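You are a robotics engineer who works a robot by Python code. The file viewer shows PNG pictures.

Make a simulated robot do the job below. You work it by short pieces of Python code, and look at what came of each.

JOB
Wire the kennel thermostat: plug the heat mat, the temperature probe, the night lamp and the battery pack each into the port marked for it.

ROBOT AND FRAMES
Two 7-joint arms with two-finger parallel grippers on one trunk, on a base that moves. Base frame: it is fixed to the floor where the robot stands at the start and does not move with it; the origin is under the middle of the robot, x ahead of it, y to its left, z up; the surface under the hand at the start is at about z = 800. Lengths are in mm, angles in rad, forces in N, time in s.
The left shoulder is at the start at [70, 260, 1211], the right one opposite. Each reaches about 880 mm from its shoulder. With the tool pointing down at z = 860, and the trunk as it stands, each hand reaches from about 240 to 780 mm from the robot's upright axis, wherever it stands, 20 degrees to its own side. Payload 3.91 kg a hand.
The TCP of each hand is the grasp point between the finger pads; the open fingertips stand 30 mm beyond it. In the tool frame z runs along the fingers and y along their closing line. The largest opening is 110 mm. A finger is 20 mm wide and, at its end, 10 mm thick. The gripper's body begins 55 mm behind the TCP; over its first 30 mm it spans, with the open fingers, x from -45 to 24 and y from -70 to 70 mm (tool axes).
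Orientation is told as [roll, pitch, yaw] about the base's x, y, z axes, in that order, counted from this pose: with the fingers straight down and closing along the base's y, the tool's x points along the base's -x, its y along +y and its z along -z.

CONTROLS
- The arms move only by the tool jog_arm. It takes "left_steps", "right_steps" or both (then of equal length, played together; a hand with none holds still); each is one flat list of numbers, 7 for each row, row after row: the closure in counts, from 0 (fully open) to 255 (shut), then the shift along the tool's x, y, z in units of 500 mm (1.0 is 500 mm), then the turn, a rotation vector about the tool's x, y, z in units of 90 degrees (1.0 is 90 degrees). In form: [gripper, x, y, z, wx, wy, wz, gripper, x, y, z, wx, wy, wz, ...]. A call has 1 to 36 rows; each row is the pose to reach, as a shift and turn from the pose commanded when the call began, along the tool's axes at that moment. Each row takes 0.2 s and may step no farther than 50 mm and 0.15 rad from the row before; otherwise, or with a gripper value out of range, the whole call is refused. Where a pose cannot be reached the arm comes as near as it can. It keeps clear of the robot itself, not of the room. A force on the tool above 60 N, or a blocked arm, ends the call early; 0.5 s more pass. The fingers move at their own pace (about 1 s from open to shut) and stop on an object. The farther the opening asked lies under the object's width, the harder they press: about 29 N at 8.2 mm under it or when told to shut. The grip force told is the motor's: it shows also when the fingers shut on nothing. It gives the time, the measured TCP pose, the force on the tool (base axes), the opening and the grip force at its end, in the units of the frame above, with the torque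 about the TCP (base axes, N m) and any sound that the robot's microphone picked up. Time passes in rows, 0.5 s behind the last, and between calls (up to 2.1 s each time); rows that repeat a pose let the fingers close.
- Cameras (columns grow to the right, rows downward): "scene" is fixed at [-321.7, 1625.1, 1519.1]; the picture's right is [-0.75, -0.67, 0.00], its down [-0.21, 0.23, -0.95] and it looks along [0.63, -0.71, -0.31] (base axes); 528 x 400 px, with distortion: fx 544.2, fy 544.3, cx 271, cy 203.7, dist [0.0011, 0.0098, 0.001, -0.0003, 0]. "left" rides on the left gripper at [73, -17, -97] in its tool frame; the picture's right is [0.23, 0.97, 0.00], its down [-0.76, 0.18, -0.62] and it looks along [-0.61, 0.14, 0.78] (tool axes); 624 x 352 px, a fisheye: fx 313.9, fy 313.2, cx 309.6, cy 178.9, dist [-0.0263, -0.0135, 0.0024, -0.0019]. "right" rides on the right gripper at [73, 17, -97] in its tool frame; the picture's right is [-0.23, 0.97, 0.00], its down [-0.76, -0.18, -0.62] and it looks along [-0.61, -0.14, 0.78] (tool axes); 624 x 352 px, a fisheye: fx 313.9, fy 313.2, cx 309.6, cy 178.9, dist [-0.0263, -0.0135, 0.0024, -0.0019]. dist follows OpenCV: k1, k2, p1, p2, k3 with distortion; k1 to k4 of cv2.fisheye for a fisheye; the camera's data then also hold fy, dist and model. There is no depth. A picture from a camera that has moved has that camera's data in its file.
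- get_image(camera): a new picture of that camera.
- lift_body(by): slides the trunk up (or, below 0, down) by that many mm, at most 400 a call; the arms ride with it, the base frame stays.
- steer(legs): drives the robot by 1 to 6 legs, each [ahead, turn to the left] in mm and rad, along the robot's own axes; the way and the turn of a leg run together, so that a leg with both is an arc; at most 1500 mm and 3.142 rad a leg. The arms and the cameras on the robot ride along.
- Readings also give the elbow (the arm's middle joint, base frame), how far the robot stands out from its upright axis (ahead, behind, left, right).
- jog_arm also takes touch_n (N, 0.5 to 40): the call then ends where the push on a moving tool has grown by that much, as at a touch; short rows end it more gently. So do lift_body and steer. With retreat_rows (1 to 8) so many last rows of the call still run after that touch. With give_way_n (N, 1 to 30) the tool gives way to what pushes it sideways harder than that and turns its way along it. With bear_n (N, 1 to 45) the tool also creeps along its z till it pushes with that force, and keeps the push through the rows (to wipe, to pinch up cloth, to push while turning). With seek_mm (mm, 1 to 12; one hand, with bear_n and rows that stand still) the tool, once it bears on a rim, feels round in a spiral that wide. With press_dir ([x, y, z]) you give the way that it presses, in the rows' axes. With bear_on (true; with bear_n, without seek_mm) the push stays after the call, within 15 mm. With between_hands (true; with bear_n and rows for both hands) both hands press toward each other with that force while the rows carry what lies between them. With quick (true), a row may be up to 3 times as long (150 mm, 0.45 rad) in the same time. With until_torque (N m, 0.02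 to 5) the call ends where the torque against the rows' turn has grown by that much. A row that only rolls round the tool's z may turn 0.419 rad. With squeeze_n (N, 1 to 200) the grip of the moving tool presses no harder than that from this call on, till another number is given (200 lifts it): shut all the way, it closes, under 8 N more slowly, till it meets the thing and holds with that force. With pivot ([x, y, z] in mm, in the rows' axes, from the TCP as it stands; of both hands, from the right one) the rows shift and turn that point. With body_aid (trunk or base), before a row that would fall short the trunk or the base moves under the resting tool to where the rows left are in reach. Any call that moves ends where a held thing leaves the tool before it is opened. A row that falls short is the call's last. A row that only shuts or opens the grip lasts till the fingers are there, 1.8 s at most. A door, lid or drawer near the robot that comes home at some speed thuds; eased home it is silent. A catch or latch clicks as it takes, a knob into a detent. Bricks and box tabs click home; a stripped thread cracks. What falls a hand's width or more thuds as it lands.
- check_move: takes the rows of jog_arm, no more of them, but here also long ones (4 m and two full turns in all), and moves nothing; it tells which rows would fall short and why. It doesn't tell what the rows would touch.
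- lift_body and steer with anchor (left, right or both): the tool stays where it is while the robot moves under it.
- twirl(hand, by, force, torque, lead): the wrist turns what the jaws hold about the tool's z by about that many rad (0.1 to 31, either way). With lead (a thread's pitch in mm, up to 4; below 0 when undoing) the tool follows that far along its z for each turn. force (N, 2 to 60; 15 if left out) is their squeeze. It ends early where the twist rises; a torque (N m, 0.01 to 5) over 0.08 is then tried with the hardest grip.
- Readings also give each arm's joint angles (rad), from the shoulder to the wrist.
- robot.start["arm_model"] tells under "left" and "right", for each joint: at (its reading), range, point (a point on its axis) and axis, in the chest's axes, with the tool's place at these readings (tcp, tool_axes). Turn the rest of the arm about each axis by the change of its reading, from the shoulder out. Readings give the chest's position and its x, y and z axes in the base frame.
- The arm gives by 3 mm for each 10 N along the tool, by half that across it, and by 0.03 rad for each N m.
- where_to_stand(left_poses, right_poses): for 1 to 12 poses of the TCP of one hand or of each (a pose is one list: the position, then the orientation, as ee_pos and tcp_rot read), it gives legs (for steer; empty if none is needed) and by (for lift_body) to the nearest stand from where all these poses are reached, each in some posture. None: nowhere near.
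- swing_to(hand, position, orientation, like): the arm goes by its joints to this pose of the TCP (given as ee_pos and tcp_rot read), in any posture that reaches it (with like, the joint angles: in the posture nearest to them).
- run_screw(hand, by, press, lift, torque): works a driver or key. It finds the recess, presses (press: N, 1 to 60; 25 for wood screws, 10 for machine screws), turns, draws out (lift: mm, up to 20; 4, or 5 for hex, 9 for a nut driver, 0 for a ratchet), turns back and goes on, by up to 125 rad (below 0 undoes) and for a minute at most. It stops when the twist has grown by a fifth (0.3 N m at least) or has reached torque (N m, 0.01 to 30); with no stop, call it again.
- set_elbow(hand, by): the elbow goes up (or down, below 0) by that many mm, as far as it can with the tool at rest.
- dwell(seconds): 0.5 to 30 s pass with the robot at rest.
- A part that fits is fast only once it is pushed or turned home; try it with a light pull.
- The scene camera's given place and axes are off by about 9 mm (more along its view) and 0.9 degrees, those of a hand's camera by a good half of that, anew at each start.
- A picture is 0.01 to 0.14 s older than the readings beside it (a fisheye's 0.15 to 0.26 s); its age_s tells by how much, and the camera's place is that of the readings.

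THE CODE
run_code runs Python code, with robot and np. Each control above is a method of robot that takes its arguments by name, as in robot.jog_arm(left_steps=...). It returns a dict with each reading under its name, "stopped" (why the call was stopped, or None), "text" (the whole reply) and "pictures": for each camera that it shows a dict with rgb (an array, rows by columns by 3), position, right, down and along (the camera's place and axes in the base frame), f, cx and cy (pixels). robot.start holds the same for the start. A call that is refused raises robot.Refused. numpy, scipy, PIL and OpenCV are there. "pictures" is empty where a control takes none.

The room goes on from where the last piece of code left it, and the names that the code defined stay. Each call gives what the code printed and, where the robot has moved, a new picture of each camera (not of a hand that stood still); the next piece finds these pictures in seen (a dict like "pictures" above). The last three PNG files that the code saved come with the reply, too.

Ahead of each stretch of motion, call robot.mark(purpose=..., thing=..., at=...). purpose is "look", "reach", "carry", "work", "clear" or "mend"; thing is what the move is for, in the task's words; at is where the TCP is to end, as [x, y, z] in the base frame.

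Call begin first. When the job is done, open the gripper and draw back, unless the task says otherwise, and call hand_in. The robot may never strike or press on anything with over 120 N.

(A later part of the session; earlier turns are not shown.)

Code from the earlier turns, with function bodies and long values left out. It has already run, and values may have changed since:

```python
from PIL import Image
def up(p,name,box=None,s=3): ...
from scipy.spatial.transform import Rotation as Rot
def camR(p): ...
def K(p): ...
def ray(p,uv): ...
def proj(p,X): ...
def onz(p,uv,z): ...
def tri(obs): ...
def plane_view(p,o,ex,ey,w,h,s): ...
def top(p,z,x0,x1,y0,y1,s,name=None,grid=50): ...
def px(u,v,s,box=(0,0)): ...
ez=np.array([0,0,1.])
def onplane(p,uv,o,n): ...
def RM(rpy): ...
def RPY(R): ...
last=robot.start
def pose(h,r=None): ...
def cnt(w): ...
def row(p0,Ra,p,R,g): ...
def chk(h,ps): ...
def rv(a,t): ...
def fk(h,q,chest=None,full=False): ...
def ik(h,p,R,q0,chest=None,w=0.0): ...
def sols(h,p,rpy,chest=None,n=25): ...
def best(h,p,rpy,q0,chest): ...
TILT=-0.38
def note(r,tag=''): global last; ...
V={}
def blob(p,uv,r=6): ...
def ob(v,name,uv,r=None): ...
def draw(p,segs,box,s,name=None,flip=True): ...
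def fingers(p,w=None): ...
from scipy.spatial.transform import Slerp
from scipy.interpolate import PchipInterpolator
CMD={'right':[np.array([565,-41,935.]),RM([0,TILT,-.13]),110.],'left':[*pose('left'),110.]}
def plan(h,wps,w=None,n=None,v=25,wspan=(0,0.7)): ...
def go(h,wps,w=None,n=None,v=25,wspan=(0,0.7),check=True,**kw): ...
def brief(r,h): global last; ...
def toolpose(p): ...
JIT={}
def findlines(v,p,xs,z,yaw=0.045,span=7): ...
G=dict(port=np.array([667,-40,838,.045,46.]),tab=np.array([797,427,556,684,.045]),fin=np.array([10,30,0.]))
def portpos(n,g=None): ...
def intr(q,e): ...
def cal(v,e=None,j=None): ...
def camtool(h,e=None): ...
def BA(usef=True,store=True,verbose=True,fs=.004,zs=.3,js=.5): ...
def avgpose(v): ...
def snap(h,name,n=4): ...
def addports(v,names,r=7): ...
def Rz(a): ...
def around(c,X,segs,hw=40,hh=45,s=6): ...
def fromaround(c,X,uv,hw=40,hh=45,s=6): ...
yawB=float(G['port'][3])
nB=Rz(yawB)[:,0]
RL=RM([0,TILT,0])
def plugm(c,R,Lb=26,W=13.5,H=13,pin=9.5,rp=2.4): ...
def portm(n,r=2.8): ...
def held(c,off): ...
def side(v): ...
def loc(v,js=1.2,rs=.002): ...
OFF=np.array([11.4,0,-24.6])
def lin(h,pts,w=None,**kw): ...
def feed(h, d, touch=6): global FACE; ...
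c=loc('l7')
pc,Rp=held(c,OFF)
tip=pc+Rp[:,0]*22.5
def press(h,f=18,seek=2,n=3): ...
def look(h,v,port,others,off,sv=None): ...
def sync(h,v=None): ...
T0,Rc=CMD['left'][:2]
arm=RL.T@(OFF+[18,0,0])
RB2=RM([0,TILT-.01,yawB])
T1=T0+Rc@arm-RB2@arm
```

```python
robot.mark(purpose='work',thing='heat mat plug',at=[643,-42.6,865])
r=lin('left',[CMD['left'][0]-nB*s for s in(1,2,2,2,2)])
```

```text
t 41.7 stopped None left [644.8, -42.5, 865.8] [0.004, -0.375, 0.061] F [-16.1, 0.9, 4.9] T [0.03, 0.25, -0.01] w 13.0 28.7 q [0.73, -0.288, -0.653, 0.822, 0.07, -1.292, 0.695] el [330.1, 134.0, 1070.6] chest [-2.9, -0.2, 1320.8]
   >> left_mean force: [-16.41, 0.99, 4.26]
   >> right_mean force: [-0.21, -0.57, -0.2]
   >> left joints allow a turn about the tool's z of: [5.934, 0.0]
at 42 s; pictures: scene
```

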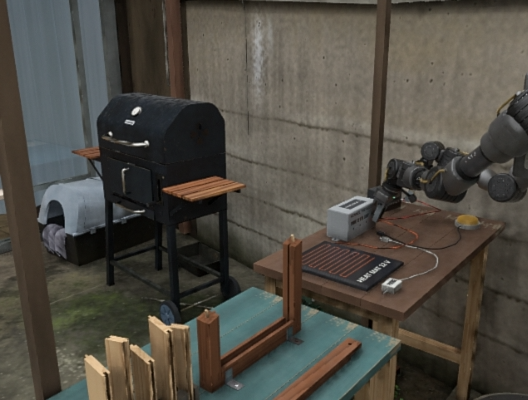

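```python
r=lin('left',[CMD['left'][0]+(-nB*7.6+ez*.7)*s for s in(.3,.6,.85,1,1,1,1)])
look('left','l10','heat',['v12','probe'],OFF,'r11')
```

```text
t 43.4 stopped None left [644.2, -42.8, 864.7] [-0.002, -0.391, 0.064] F [1.7, 0.3, 2.8] T [0.0, -0.13, -0.02] w 13.0 29.1 q [0.712, -0.274, -0.674, 0.864, 0.082, -1.297, 0.698] el [322.5, 138.9, 1066.0] chest [0.2, -0.3, 1321.2]
   >> left_mean force: [1.08, 0.88, 2.53]
   >> right_mean force: [-0.1, -0.08, -0.12]
   >> left joints allow a turn about the tool's z of: [5.934, 0.0]
l10 cam-tcp [644.8 -40.2 865.2] [-0.002 -0.39   0.066] cmd [635.2 -43.1 866.6] [ 0.   -0.39  0.06] fk [644.3 -41.9 865.1]
l10 v12 [477.9 190.5] [ 3.8 -0.2]
l10 probe [525.6 201.9] [ 3.6 -0.2]
l10 15
loc l10 [ 2.17 -0.87 -0.88] [ 0.6  0.1 -2.2] sd [0.6  0.67 0.49] cost 2.6 tcp [643.58 -42.91 864.61]
tip-port [ 7.1   -0.397  0.428] rot [-0.001 -0.01   0.003]
r11 cam-tcp [ 624.3 -230.6  900.2] [-0.004 -0.384  0.402] cmd [ 625. -230.  900.] [ 0.   -0.38  0.4 ] fk [ 623.9 -229.3  901.1]
at 43 s; pictures: scene, a.png
```

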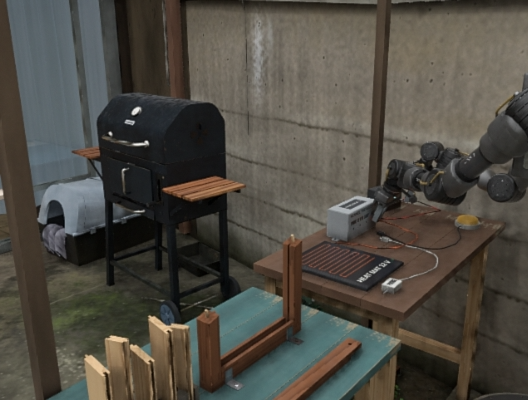

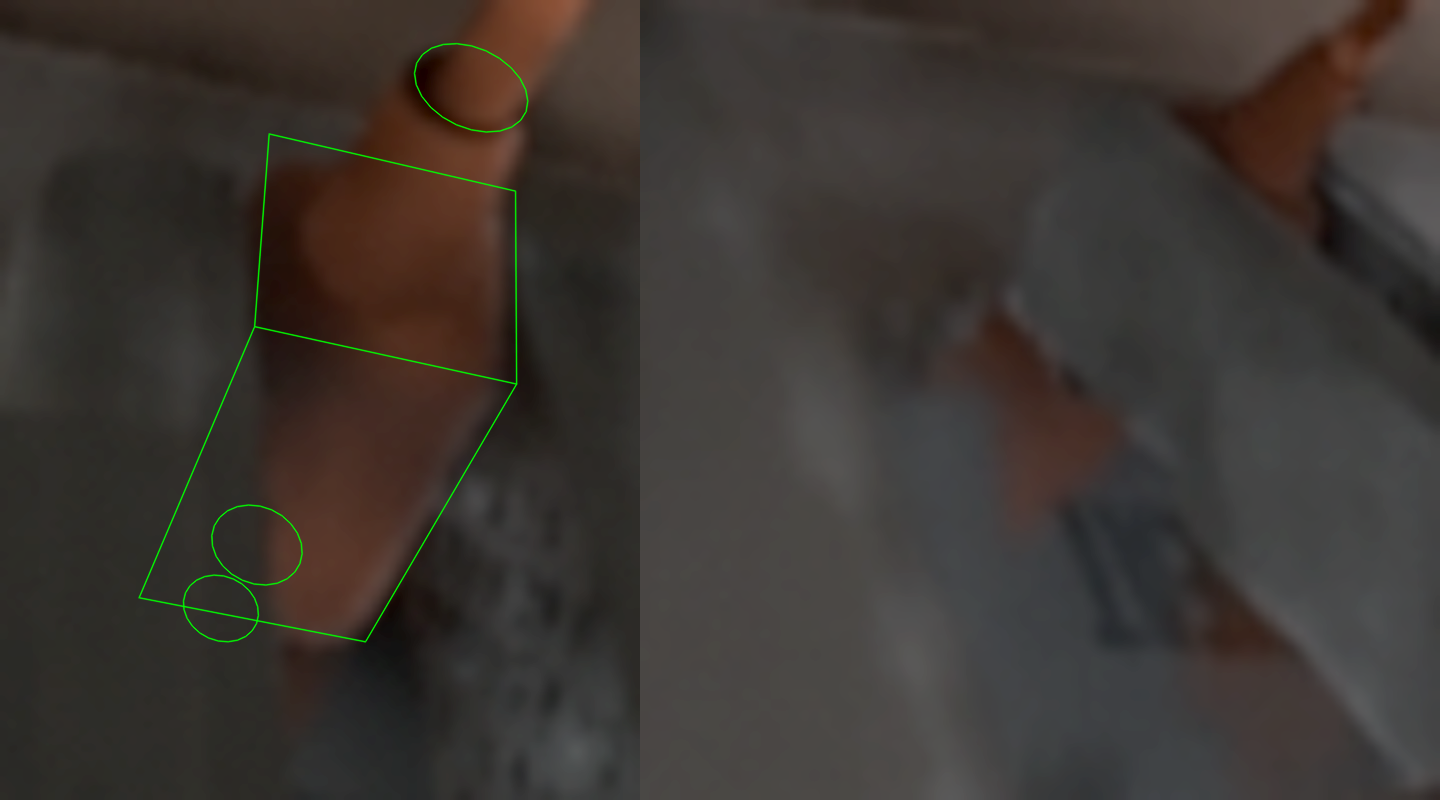

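```python
CMD['left'][0]=np.array([643.6,-42.7,863.9])
r=lin('left',[CMD['left'][0]+(-nB*1.1+ez*.8)*s for s in(1,1,1,1)])
look('left','l11','heat',['v12','probe'],OFF,'r12')
```

```text
t 44.3 stopped None left [644.1, -42.8, 864.7] [-0.002, -0.391, 0.064] F [4.2, 0.5, 0.9] T [-0.02, -0.14, 0.01] w 13.0 28.8 q [0.71, -0.274, -0.675, 0.867, 0.084, -1.299, 0.7] el [325.1, 139.6, 1060.3] chest [0.6, -0.3, 1321.2]
   >> left_mean force: [4.66, 0.94, 0.79]
   >> right_mean force: [0.0, -0.31, -0.38]
   >> left joints allow a turn about the tool's z of: [5.934, 0.0]
l11 cam-tcp [644.8 -40.2 865.2] [-0.001 -0.39   0.067] cmd [642.5 -42.8 864.7] [ 0.   -0.39  0.06] fk [643.8 -42.2 865. ]
l11 v12 [477.9 190.5] [1.3 0.7]
l11 probe [525.6 202. ] [1.2 0.5]
l11 15
loc l11 [ 0.34 -0.49 -0.69] [ 1.2  0.3 -1.8] sd [0.53 0.6  0.44] cost 1.0 tcp [644.13 -42.43 864.16]
tip-port [ 7.683  0.117 -0.025] rot [-0.    -0.01   0.005]
r12 cam-tcp [ 624.5 -230.5  900. ] [-0.004 -0.384  0.402] cmd [ 625. -230.  900.] [ 0.   -0.38  0.4 ] fk [ 624.3 -229.3  901.1]
at 44 s; pictures: scene, a.png
```

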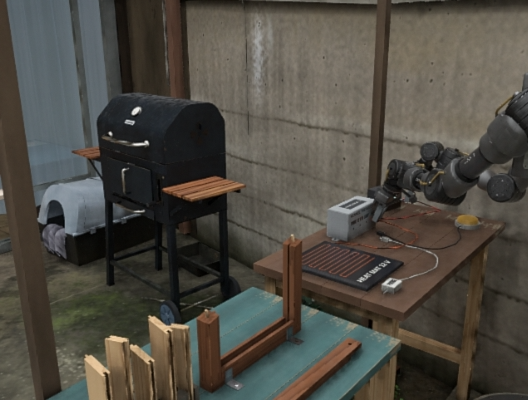

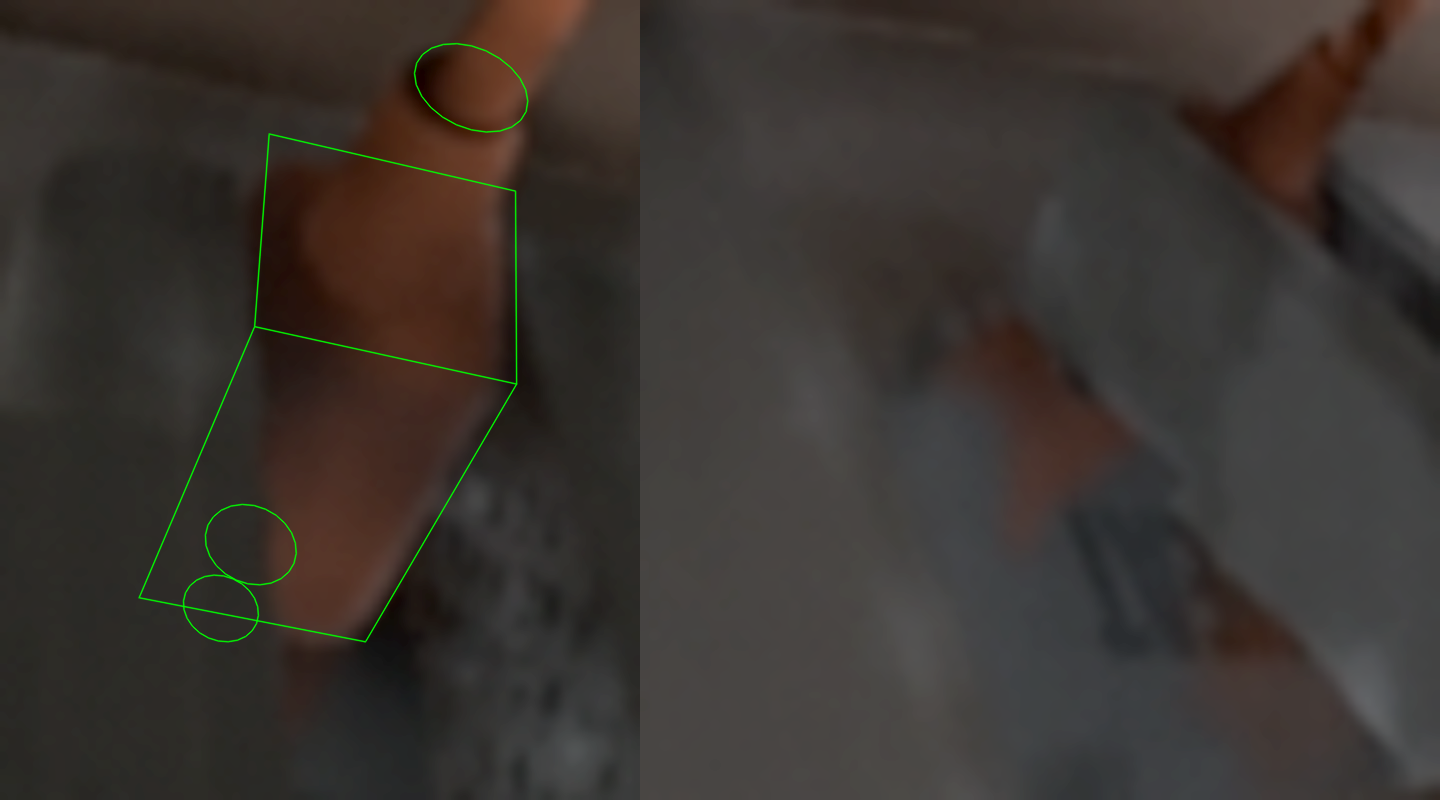

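```python
def plan(h,wps,w=None,n=None,v=25,wspan=(0,0.7)):
    p0,Ra,w0=CMD[h]; w=w0 if w is None else w
    ps=[p0]+[np.array(a,float) for a,b in wps]; Rs=[Ra]
    for a,b in wps: Rs.append(Rs[-1] if b is None else (RM(b) if np.ndim(b)==1 else b))
    d=[max(np.linalg.norm(ps[i+1]-ps[i]),330*Rot.from_matrix(Rs[i].T@Rs[i+1]).magnitude(),1e-3) for i in range(len(wps))]
    s=np.r_[0,np.cumsum(d)]; n=n or max(2,int(np.ceil(1.5*s[-1]/v)))
    f=PchipInterpolator(s,np.array(ps)); sl=Slerp(s,Rot.from_matrix(Rs)); rows=[]
    for i in range(1,n+1):
        u=i/n; e=min((3*u*u-2*u**3)*s[-1],s[-1])
        rows+=row(p0,Ra,f(e),sl(e).as_matrix(),cnt(w if u>wspan[0] else w0))
    return [float(x) for x in rows],[ps[-1],Rs[-1],w]
robot.mark(purpose='clear',thing='heat mat plug',at=[630,-42,900])
lin('left',[CMD['left'][0]+nB*1.6]*2,w=30)
p=snap('left','l12');q=snap('right','r13');JIT['r13']=JIT['r7']
a=np.hstack([around(cal('l12'),portpos('heat')-nB*12,[],40,50,8),around(cal('r13'),portpos('heat'),[],40,40,10)])
robot.mark(purpose='reach',thing='temperature probe plug',at=[552,38.5,860])
go('left',[([630,-42,900],None),([562,32,897],[0,TILT,.08]),([552,38.5,860],None)],v=28)
p=snap('left','l13');up(p,'b.png',None,2.5)
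q=snap('right','r14');JIT['r14']=JIT['r7']
Image.fromarray(np.hstack([a[:,:640],around(cal('r14'),portpos('heat')-nB*10,[],40,40,10)])).save('a.png')
top(cal('l13'),812.5,510,610,-10,90,8,'c.png',grid=10)
```

```text
t 45.0 stopped None left [642.7, -42.1, 863.5] [-0.007, -0.385, 0.067] F [-0.6, 0.0, 0.1] T [0.03, -0.02, -0.02] w 29.7 0.1 q [0.71, -0.276, -0.661, 0.862, 0.079, -1.297, 0.696] el [320.5, 137.9, 1064.5] chest [-0.2, -0.3, 1321.2]
   >> left joints allow a turn about the tool's z of: [5.934, 0.0]
l12 cam-tcp [643.7 -40.7 863.3] [-0.005 -0.385  0.067] cmd [644.1 -42.7 864.7] [ 0.   -0.39  0.06] fk [643.4 -41.5 864.1]
r13 cam-tcp [ 623.9 -230.6  900.4] [-0.004 -0.384  0.402] cmd [ 625. -230.  900.] [ 0.   -0.38  0.4 ] fk [ 623.6 -229.4  901.5]
t 47.7 stopped None left [550.6, 38.6, 857.9] [0.004, -0.379, 0.076] F [-0.6, 0.2, -0.1] T [-0.04, 0.0, 0.0] w 29.7 0.1 q [0.429, -0.017, -0.74, 1.491, 0.12, -1.562, 0.691] el [246.3, 233.0, 988.7] chest [0.0, -0.2, 1321.2]
   >> left joints allow a turn about the tool's z of: [6.283, -2.269]
l13 cam-tcp [550.8  39.6 858.4] [ 0.005 -0.377  0.078] cmd [552.   38.5 860. ] [ 0.   -0.38  0.08] fk [550.6  38.5 859.7]
r14 cam-tcp [ 624.1 -230.6  900.3] [-0.004 -0.384  0.402] cmd [ 625. -230.  900.] [ 0.   -0.38  0.4 ] fk [ 623.7 -229.2  901.1]
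at 48 s; pictures: scene, left, b.png, a.png, c.png
```

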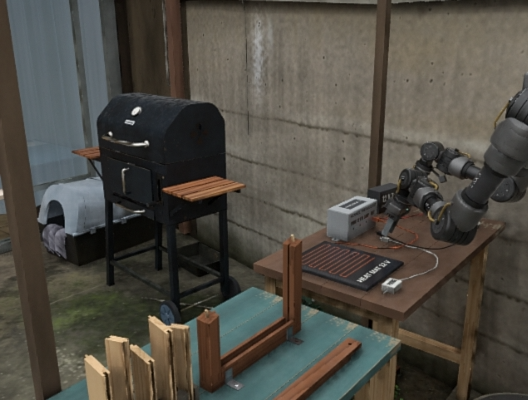

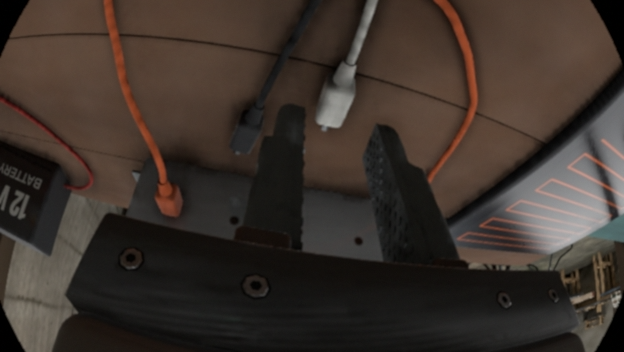

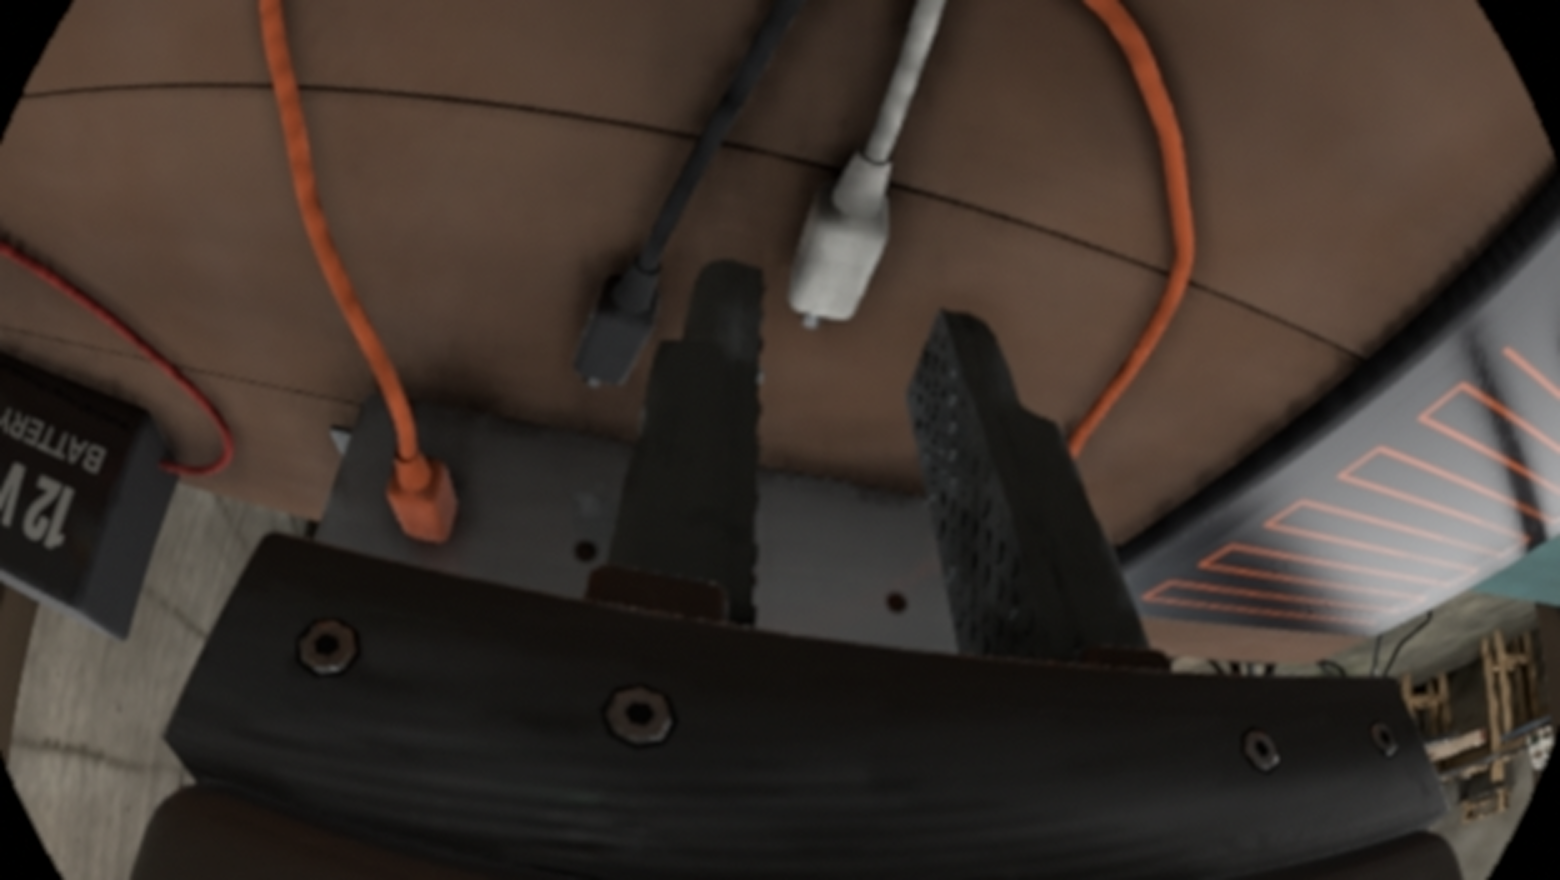

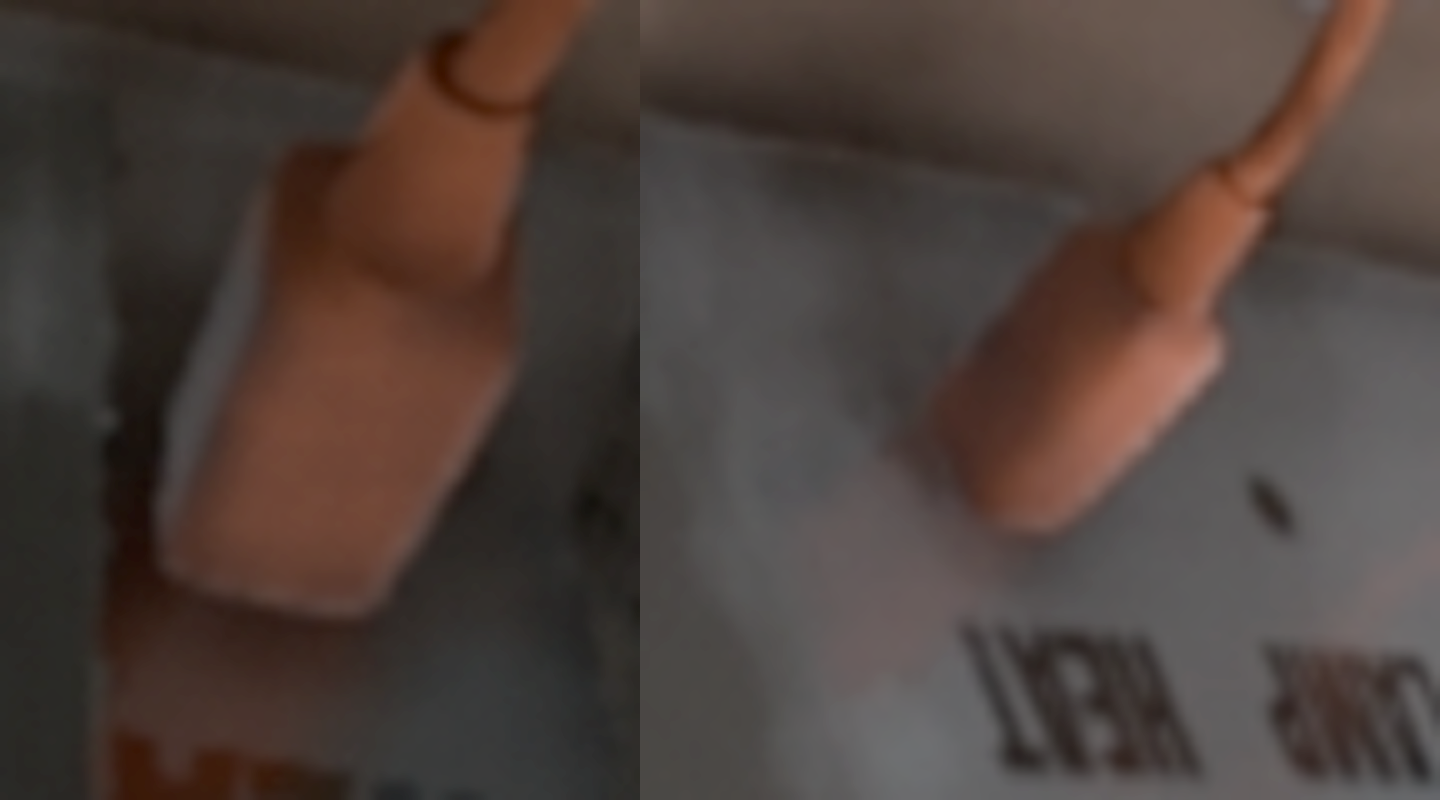

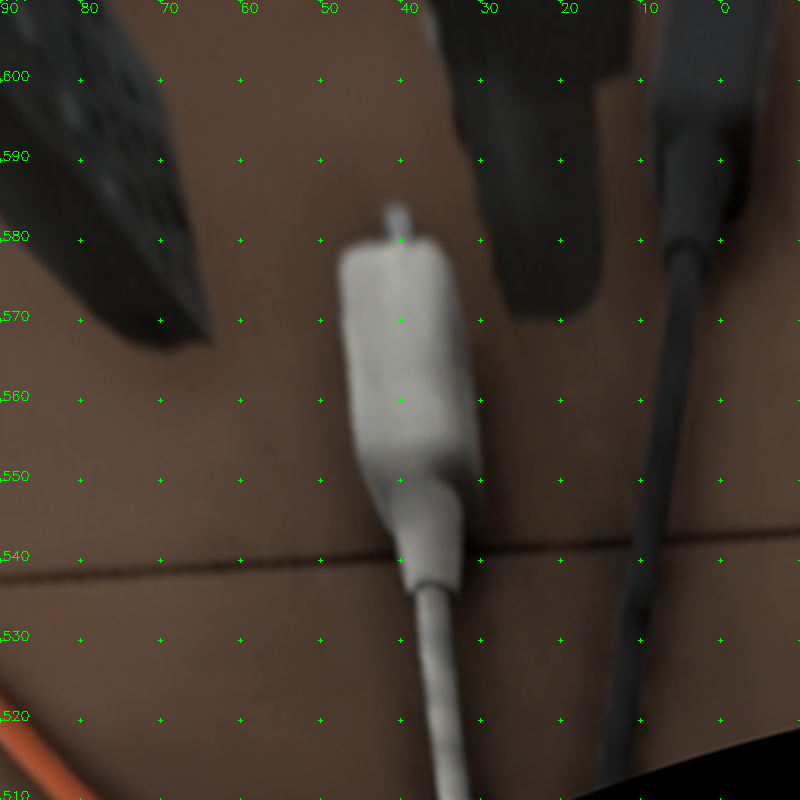

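```python
def resync(h,v):
    p=V[v];T=(toolpose(p)[0]+p['tcp'])/2; p['cmd'][0]=T; avgpose(v)
resync('left','l13');addports('l13',['lamp','probe'],7);c=loc('l13')
cw=np.array([565.6,39.9,806.1])
sg=plugm(cw,Rz(.085),rp=1.7)
Image.fromarray(np.hstack([around(c,cw-[5,0,0],sg,35,50,7),around(cal('l6'),cw,sg,45,50,7),around(cal('r7'),cw,sg,30,50,7)])).save('a.png')
```

```text
l13 lamp [233.7 219.9] [-0.2 -0.3]
l13 probe [358.1 240.7] [ 0.4 -0.2]
l13 31
loc l13 [ 1.13  0.17 -0.13] [1.  1.1 0. ] sd [0.18 0.2  0.31] cost 1.3 tcp [551.81  39.26 858.04]
at 48 s; pictures: a.png
```

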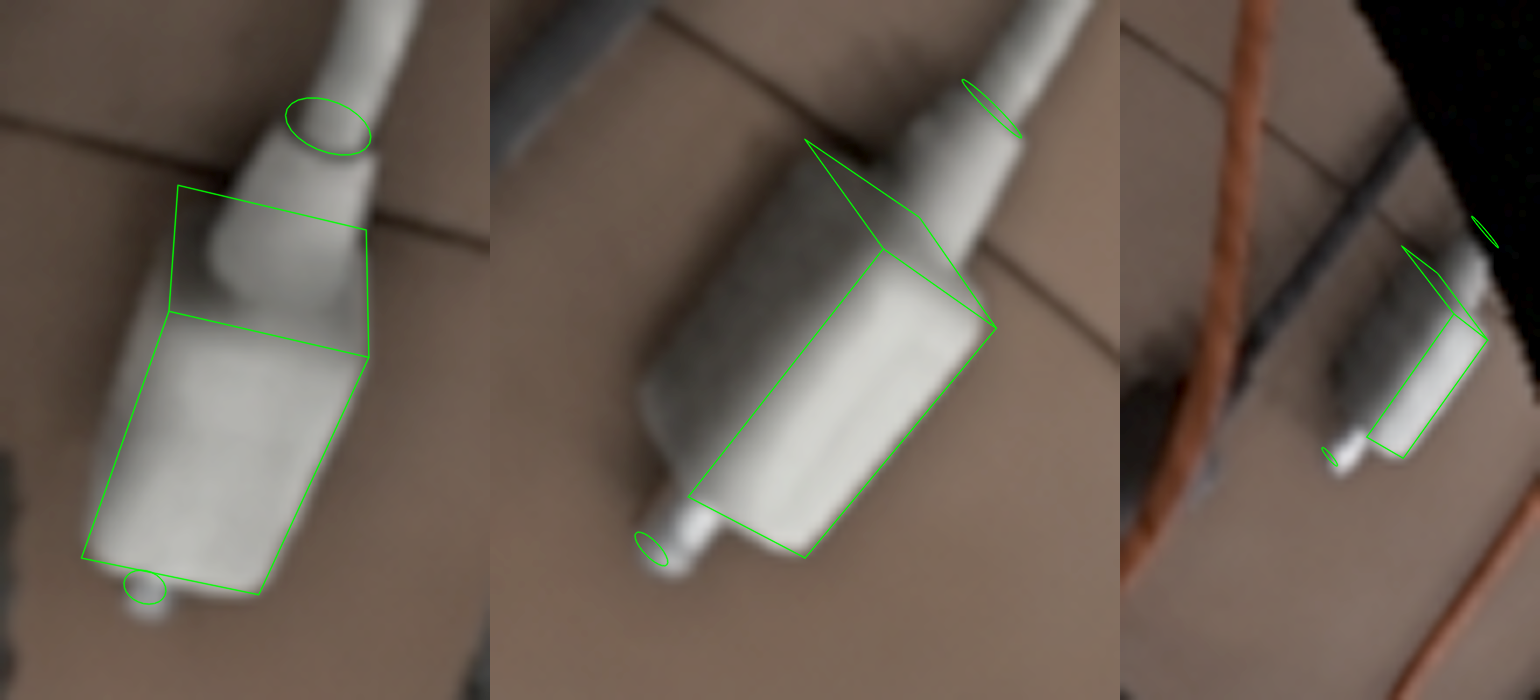

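```python
CMD['left'][0]=np.array([551.4,39.2,858.1]);CMD['left'][1]=RM([.003,-.379,.077])
robot.mark(purpose='reach',thing='temperature probe plug',at=[554.8,39.2,831.6])
go('left',[([554.8,39.2,831.6],[0,TILT,.085])],w=24,n=5,touch_n=2.5)
p=snap('left','l14');a=draw(p,[],(290,80,380,180),5)
if abs(last['left_ee_pos'][2]-831.6)<2:
    go('left',[(CMD['left'][0],None)],w=0,n=2)
    p=snap('left','l15');a=np.hstack([a,draw(p,[],(290,80,380,180),5)])
    if 11<last['left_grip_width']<15 and last['left_gripper_force']>20:
        T=portpos('probe')-nB*(34+14)+ez*24.6
        robot.mark(purpose='carry',thing='temperature probe plug',at=T.tolist())
        go('left',[([563,50,858],None),(T-nB*20+ez*2,[0,TILT,yawB]),(T,None)],v=20)
        p=snap('left','l16');up(p,'a.png',None,2.5)
        a=np.hstack([a,draw(p,[],(290,80,380,180),5)])
Image.fromarray(a).save('b.png')
p=snap('right','r15');s=snap('scene','s3')
Image.fromarray(np.vstack([draw(p,[],(384,40,624,200),5),draw(s,[],(270,180,510,300),5)])).save('c.png')
```

```text
t 49.3 stopped None left [554.7, 39.1, 832.8] [-0.002, -0.371, 0.089] F [-0.1, -0.1, 0.7] T [-0.01, -0.01, 0.01] w 24.2 0.0 q [0.421, -0.03, -0.73, 1.405, 0.122, -1.48, 0.691] el [243.9, 227.9, 984.5] chest [0.0, -0.3, 1321.2]
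   >> left joints allow a turn about the tool's z of: [6.283, -1.396]
l14 cam-tcp [555.4  39.6 832.3] [-0.001 -0.369  0.089] cmd [554.8  39.2 831.6] [-0.    -0.38   0.085] fk [555.   38.1 834. ]
t 50.0 stopped None left [554.8, 39.6, 833.2] [-0.007, -0.378, 0.09] F [0.7, 0.8, 0.8] T [0.0, 0.02, 0.02] w 13.0 29.0 q [0.417, -0.028, -0.728, 1.41, 0.122, -1.475, 0.691] el [243.0, 228.5, 985.1] chest [-0.2, -0.2, 1321.2]
   >> left_mean force: [0.11, 0.46, 0.39]
   >> right_mean force: [-0.35, -0.06, -0.11]
   >> left joints allow a turn about the tool's z of: [6.283, -1.396]
l15 cam-tcp [554.7  39.6 833.3] [-0.006 -0.376  0.092] cmd [554.8  39.2 831.6] [-0.    -0.38   0.085] fk [554.4  38.6 833.8]
t 52.2 stopped None left [615.2, 93.3, 866.2] [-0.007, -0.381, 0.064] F [-1.3, 1.2, 0.2] T [0.02, 0.02, 0.0] w 13.0 29.2 q [0.483, -0.038, -0.489, 1.361, 0.03, -1.48, 0.522] el [268.0, 231.6, 999.3] chest [-0.1, -0.3, 1321.2]
   >> left joints allow a turn about the tool's z of: [6.109, -1.745]
l16 cam-tcp [613.8  93.9 866. ] [-0.003 -0.379  0.065] cmd [614.4  94.4 864.5] [ 0.   -0.38  0.06] fk [614.   94.2 866. ]
r15 cam-tcp [ 624.  -230.6  900.3] [-0.004 -0.384  0.402] cmd [ 625. -230.  900.] [ 0.   -0.38  0.4 ] fk [ 623.6 -229.3  901.1]
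at 52 s; pictures: scene, left, a.png, b.png, c.png
```

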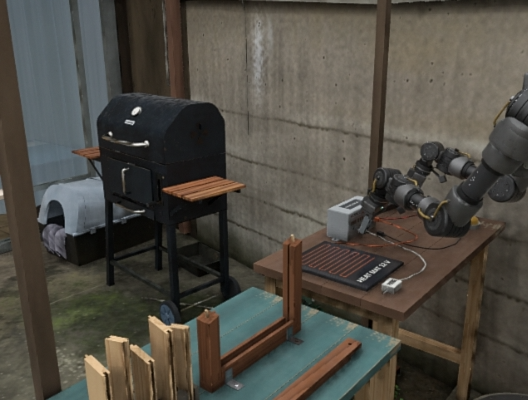

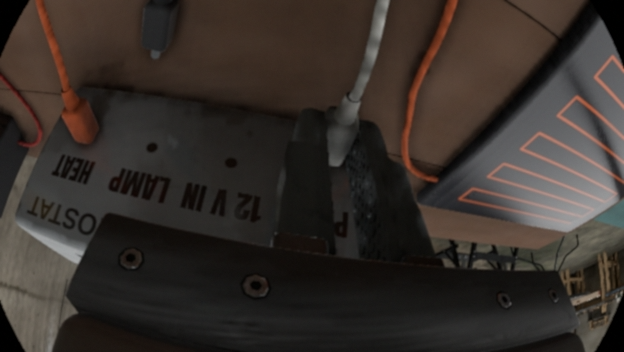

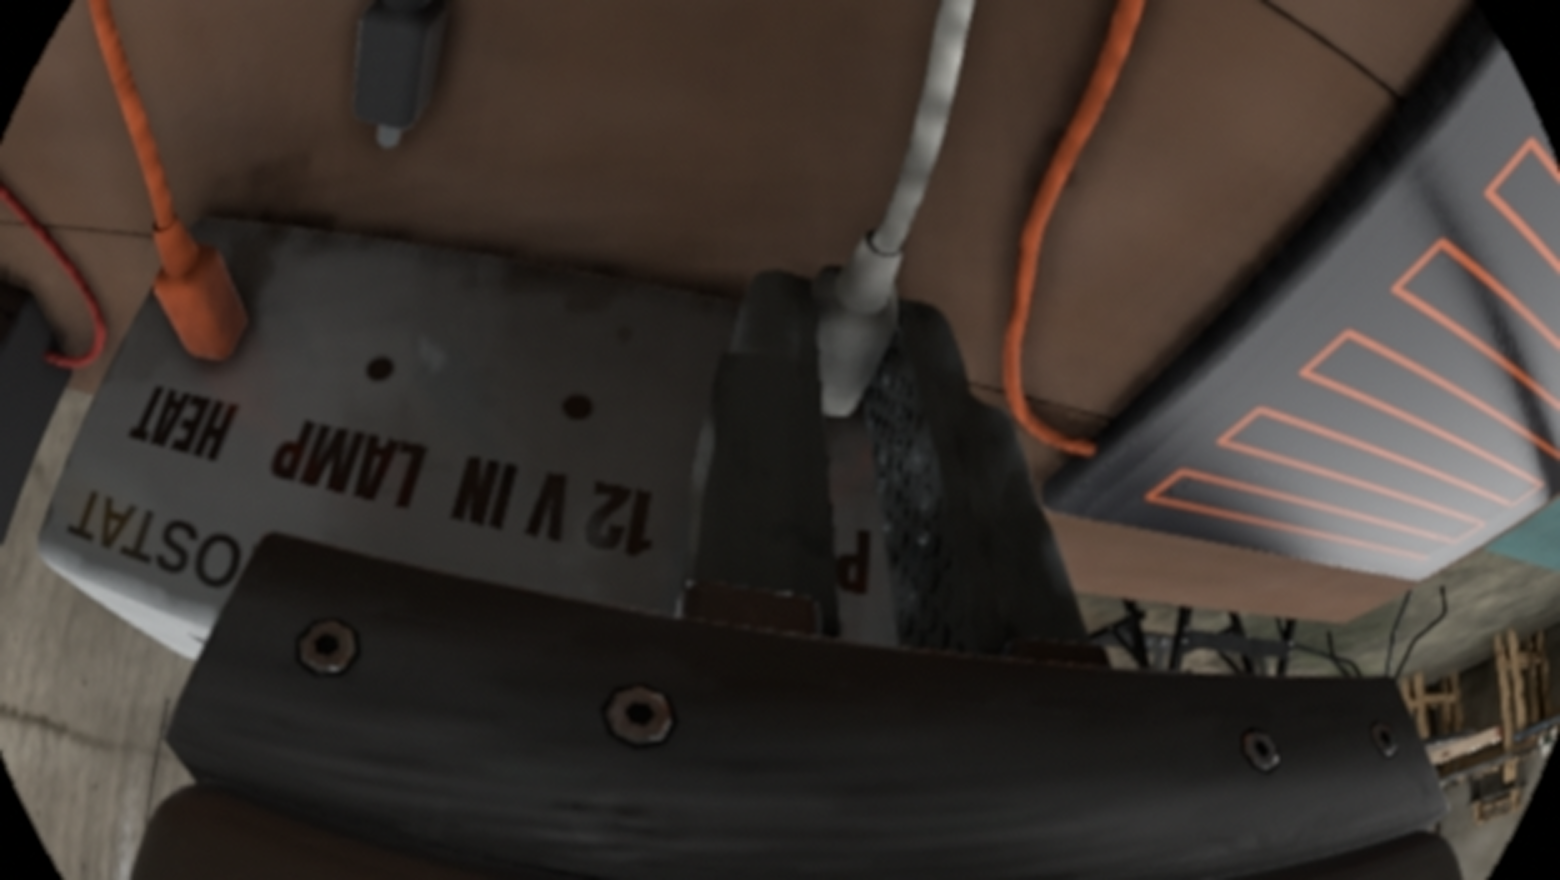

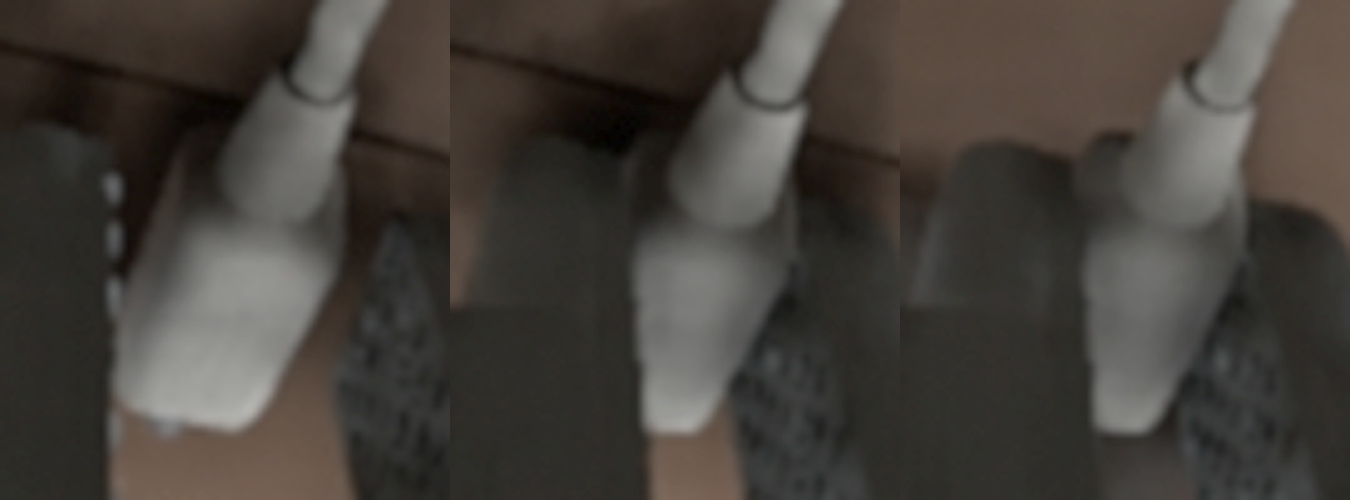

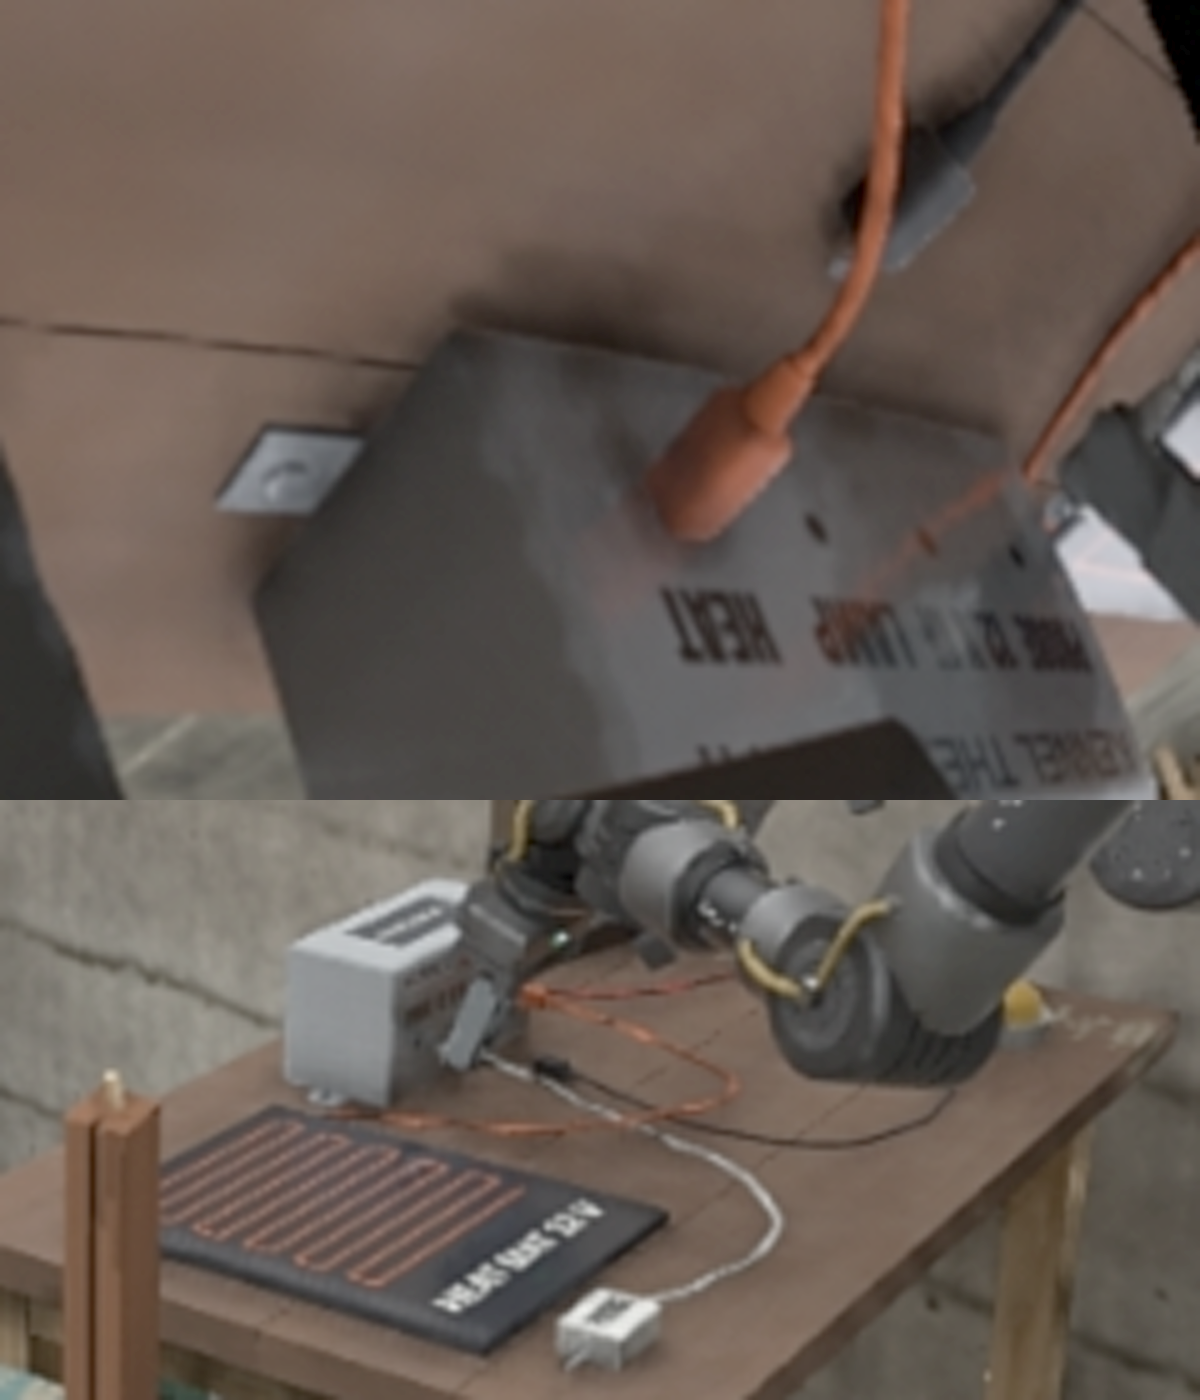

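```python
resync('left','l16');resync('left','l15');findlines('l15',cal('l15'),G['tab'][1:4],G['tab'][0]);loc('l15')
OFFw=np.array([10.7,0,-26.3])
addports('l16',['lamp','v12'],9);c=loc('l16')
pc,Rp=held(c,OFFw);tip=pc+Rp[:,0]*22.5;d=Rz(yawB).T@(tip-portpos('probe'));print('tip-port',d,Rot.from_matrix(Rz(yawB).T@Rp).as_rotvec())
addports('r15',['lamp','probe'],4);q=loc('r15')
sg=plugm(pc,Rp)+portm('probe')
Image.fromarray(np.hstack([around(c,pc,sg,40,50,8),around(q,tip,sg,20,20,20)])).save('a.png')
```

```text
l15 29
loc l15 [ 0.77  0.04 -1.2 ] [0.7 1.1 0. ] sd [0.5  1.2  0.55] cost 1.3 tcp [555.51  39.65 832.06]
l16 lamp [151.5 147.1] [-1.8  1.8]
l16 v12 [230.6 162.4] [-1.7  2.1]
l16 7
loc l16 [-0.54  0.58 -1.26] [-0.9 -0.1  2.4] sd [0.24 0.19 0.21] cost 1.9 tcp [613.97  94.19 864.86]
tip-port [-15.284  -0.008  -1.416] [-0.004  0.001  0.007]
r15 lamp [546.7 145.2] [-0.1  0.3]
r15 probe [586.9 150.7] [-0.   0.3]
r15 19
loc r15 [-0.1  -0.28  0.39] [-1.5 -0.4  1.2] sd [0.49 0.69 0.48] cost 1.5 tcp [ 624.2  -230.15  900.39]
at 52 s; pictures: a.png
```

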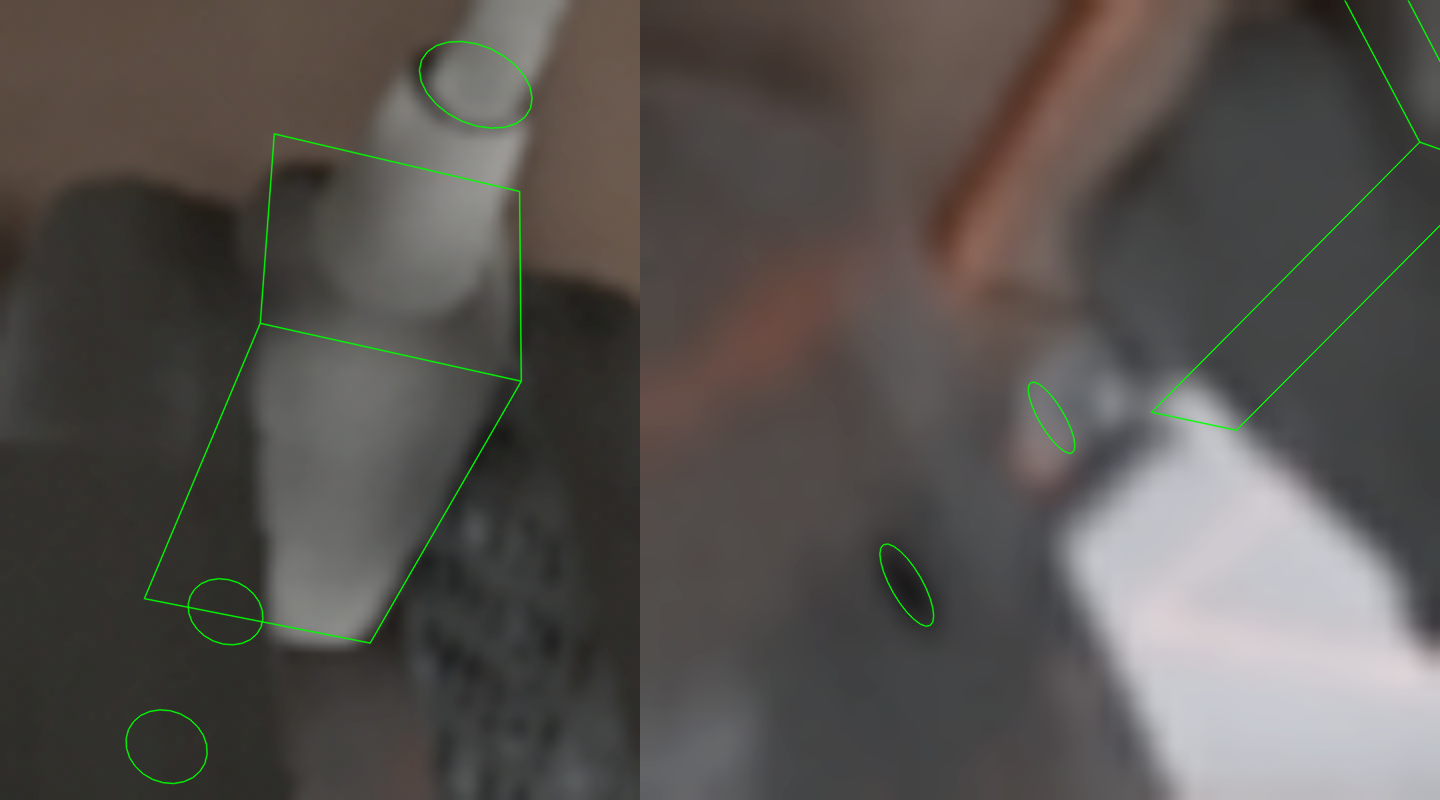

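```python
CMD['left'][0]=np.array([614.3,93.9,865.6]);CMD['left'][1]=RM([-.003,-.38,.063])
robot.mark(purpose='work',thing='temperature probe plug',at=(portpos('probe')-nB*25+ez*25.7).tolist())
feed('left',[-15.8,0,-0.9],touch=5)
look('left','l17','probe',['lamp','v12'],[10.1,0,-25.7],'r16')
```

```text
t 54.6 stopped stopped in row 9 (left hand): the force on the tool changed by as much as was asked; the commanded pose now lies on the row's line, as far along as the tool got left [633.0, 95.7, 865.8] [-0.006, -0.38, 0.061] F [0.2, 0.0, 0.2] T [0.01, -0.02, 0.03] w 13.0 29.0 q [0.522, -0.056, -0.461, 1.288, 0.017, -1.447, 0.504] el [282.7, 224.0, 1008.6] chest [-0.2, -0.2, 1321.2]
   >> left joints allow a turn about the tool's z of: [6.109, -1.571]
   >> stopped in row 9 (left hand): the force on the tool changed by as much as was asked; the commanded pose now lies on the row's line, as far along as the tool got
depth etc [ 2.974  0.685 -0.7  ]
l17 cam-tcp [632.4  97.4 865.6] [-0.005 -0.38   0.063] cmd [633.   95.  866.5] [-0.003 -0.38   0.063] fk [631.3  94.7 866.9]
l17 lamp [145.2 127.2] [0.6 2.2]
l17 v12 [230.4 142.3] [0.3 2.2]
l17 5
loc l17 [-1.08 -0.31 -0.34] [ 1.2  0.4 -1.4] sd [0.43 0.15 0.3 ] cost 1.2 tcp [631.74  95.74 865.61]
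tip-port [ 1.961  0.274 -0.048] rot [-0.003  0.001  0.   ]
r16 cam-tcp [ 624.  -230.5  900.4] [-0.004 -0.384  0.402] cmd [ 625. -230.  900.] [ 0.   -0.38  0.4 ] fk [ 623.5 -229.2  901.1]
at 55 s; pictures: scene, left, a.png
```

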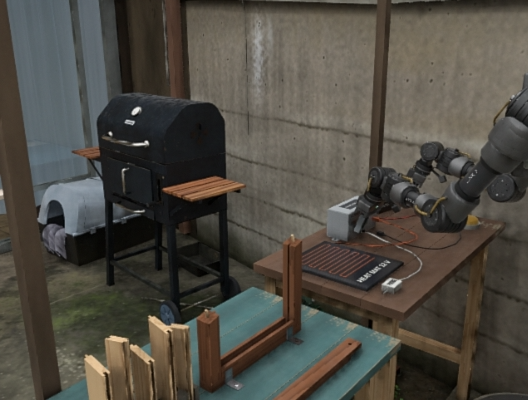

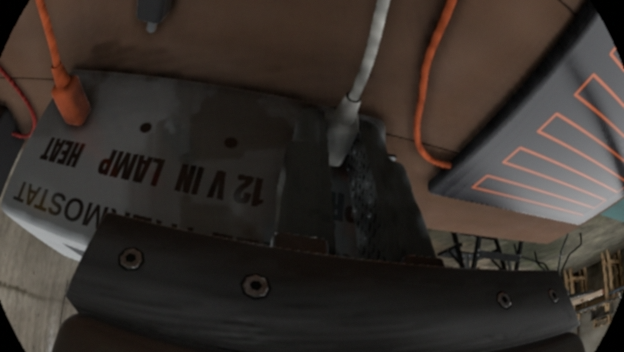

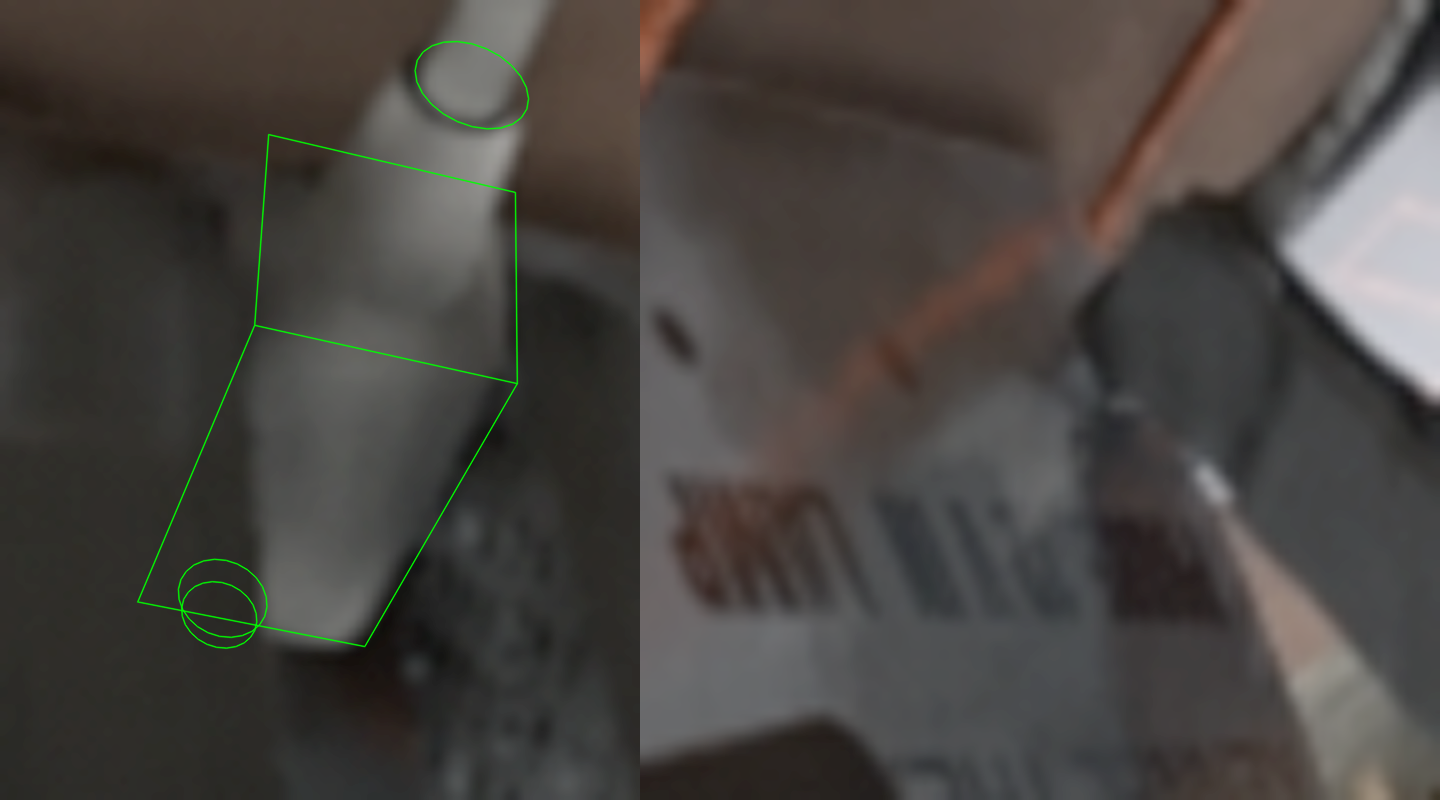

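```python
OFFw=np.array([10.1,0,-25.7])
press('left',20,None,10)
look('left','l18','probe',['lamp','v12'],OFFw,'r17')
```

```text
t 57.0 stopped None left [638.3, 96.5, 867.4] [-0.001, -0.364, 0.058] F [-20.8, 0.2, 1.0] T [0.04, 0.36, 0.02] w 13.0 29.1 q [0.552, -0.072, -0.438, 1.227, 0.007, -1.44, 0.492] el [292.1, 220.2, 1015.1] chest [-4.0, 0.1, 1320.2]
   >> left_mean force: [-13.75, 0.43, 1.14]
   >> right_mean force: [-0.19, -0.1, -0.26]
   >> left joints allow a turn about the tool's z of: [5.934, -1.396]
   >> heard: snap
depth etc [8.312 1.168 0.9  ]
l18 cam-tcp [637.8  96.2 865.8] [ 0.    -0.361  0.059] cmd [638.3  96.5 867.4] [-0.003 -0.38   0.063] fk [636.5  95.7 864.2]
l18 lamp [142.8 120.5] [0.3 1.3]
l18 v12 [230.4 135.3] [0.4 1.4]
l18 4
loc l18 [-0.29 -0.35 -0.49] [ 0.4  0.1 -0.3] sd [0.41 0.14 0.3 ] cost 0.3 tcp [637.86  96.05 866.38]
tip-port [7.595 0.3   0.106] rot [ 0.001  0.02  -0.   ]
r17 cam-tcp [ 621.1 -230.6  902. ] [-0.004 -0.386  0.401] cmd [ 625. -230.  900.] [ 0.   -0.38  0.4 ] fk [ 619.7 -228.9  900.1]
at 57 s; pictures: scene, left, a.png
```

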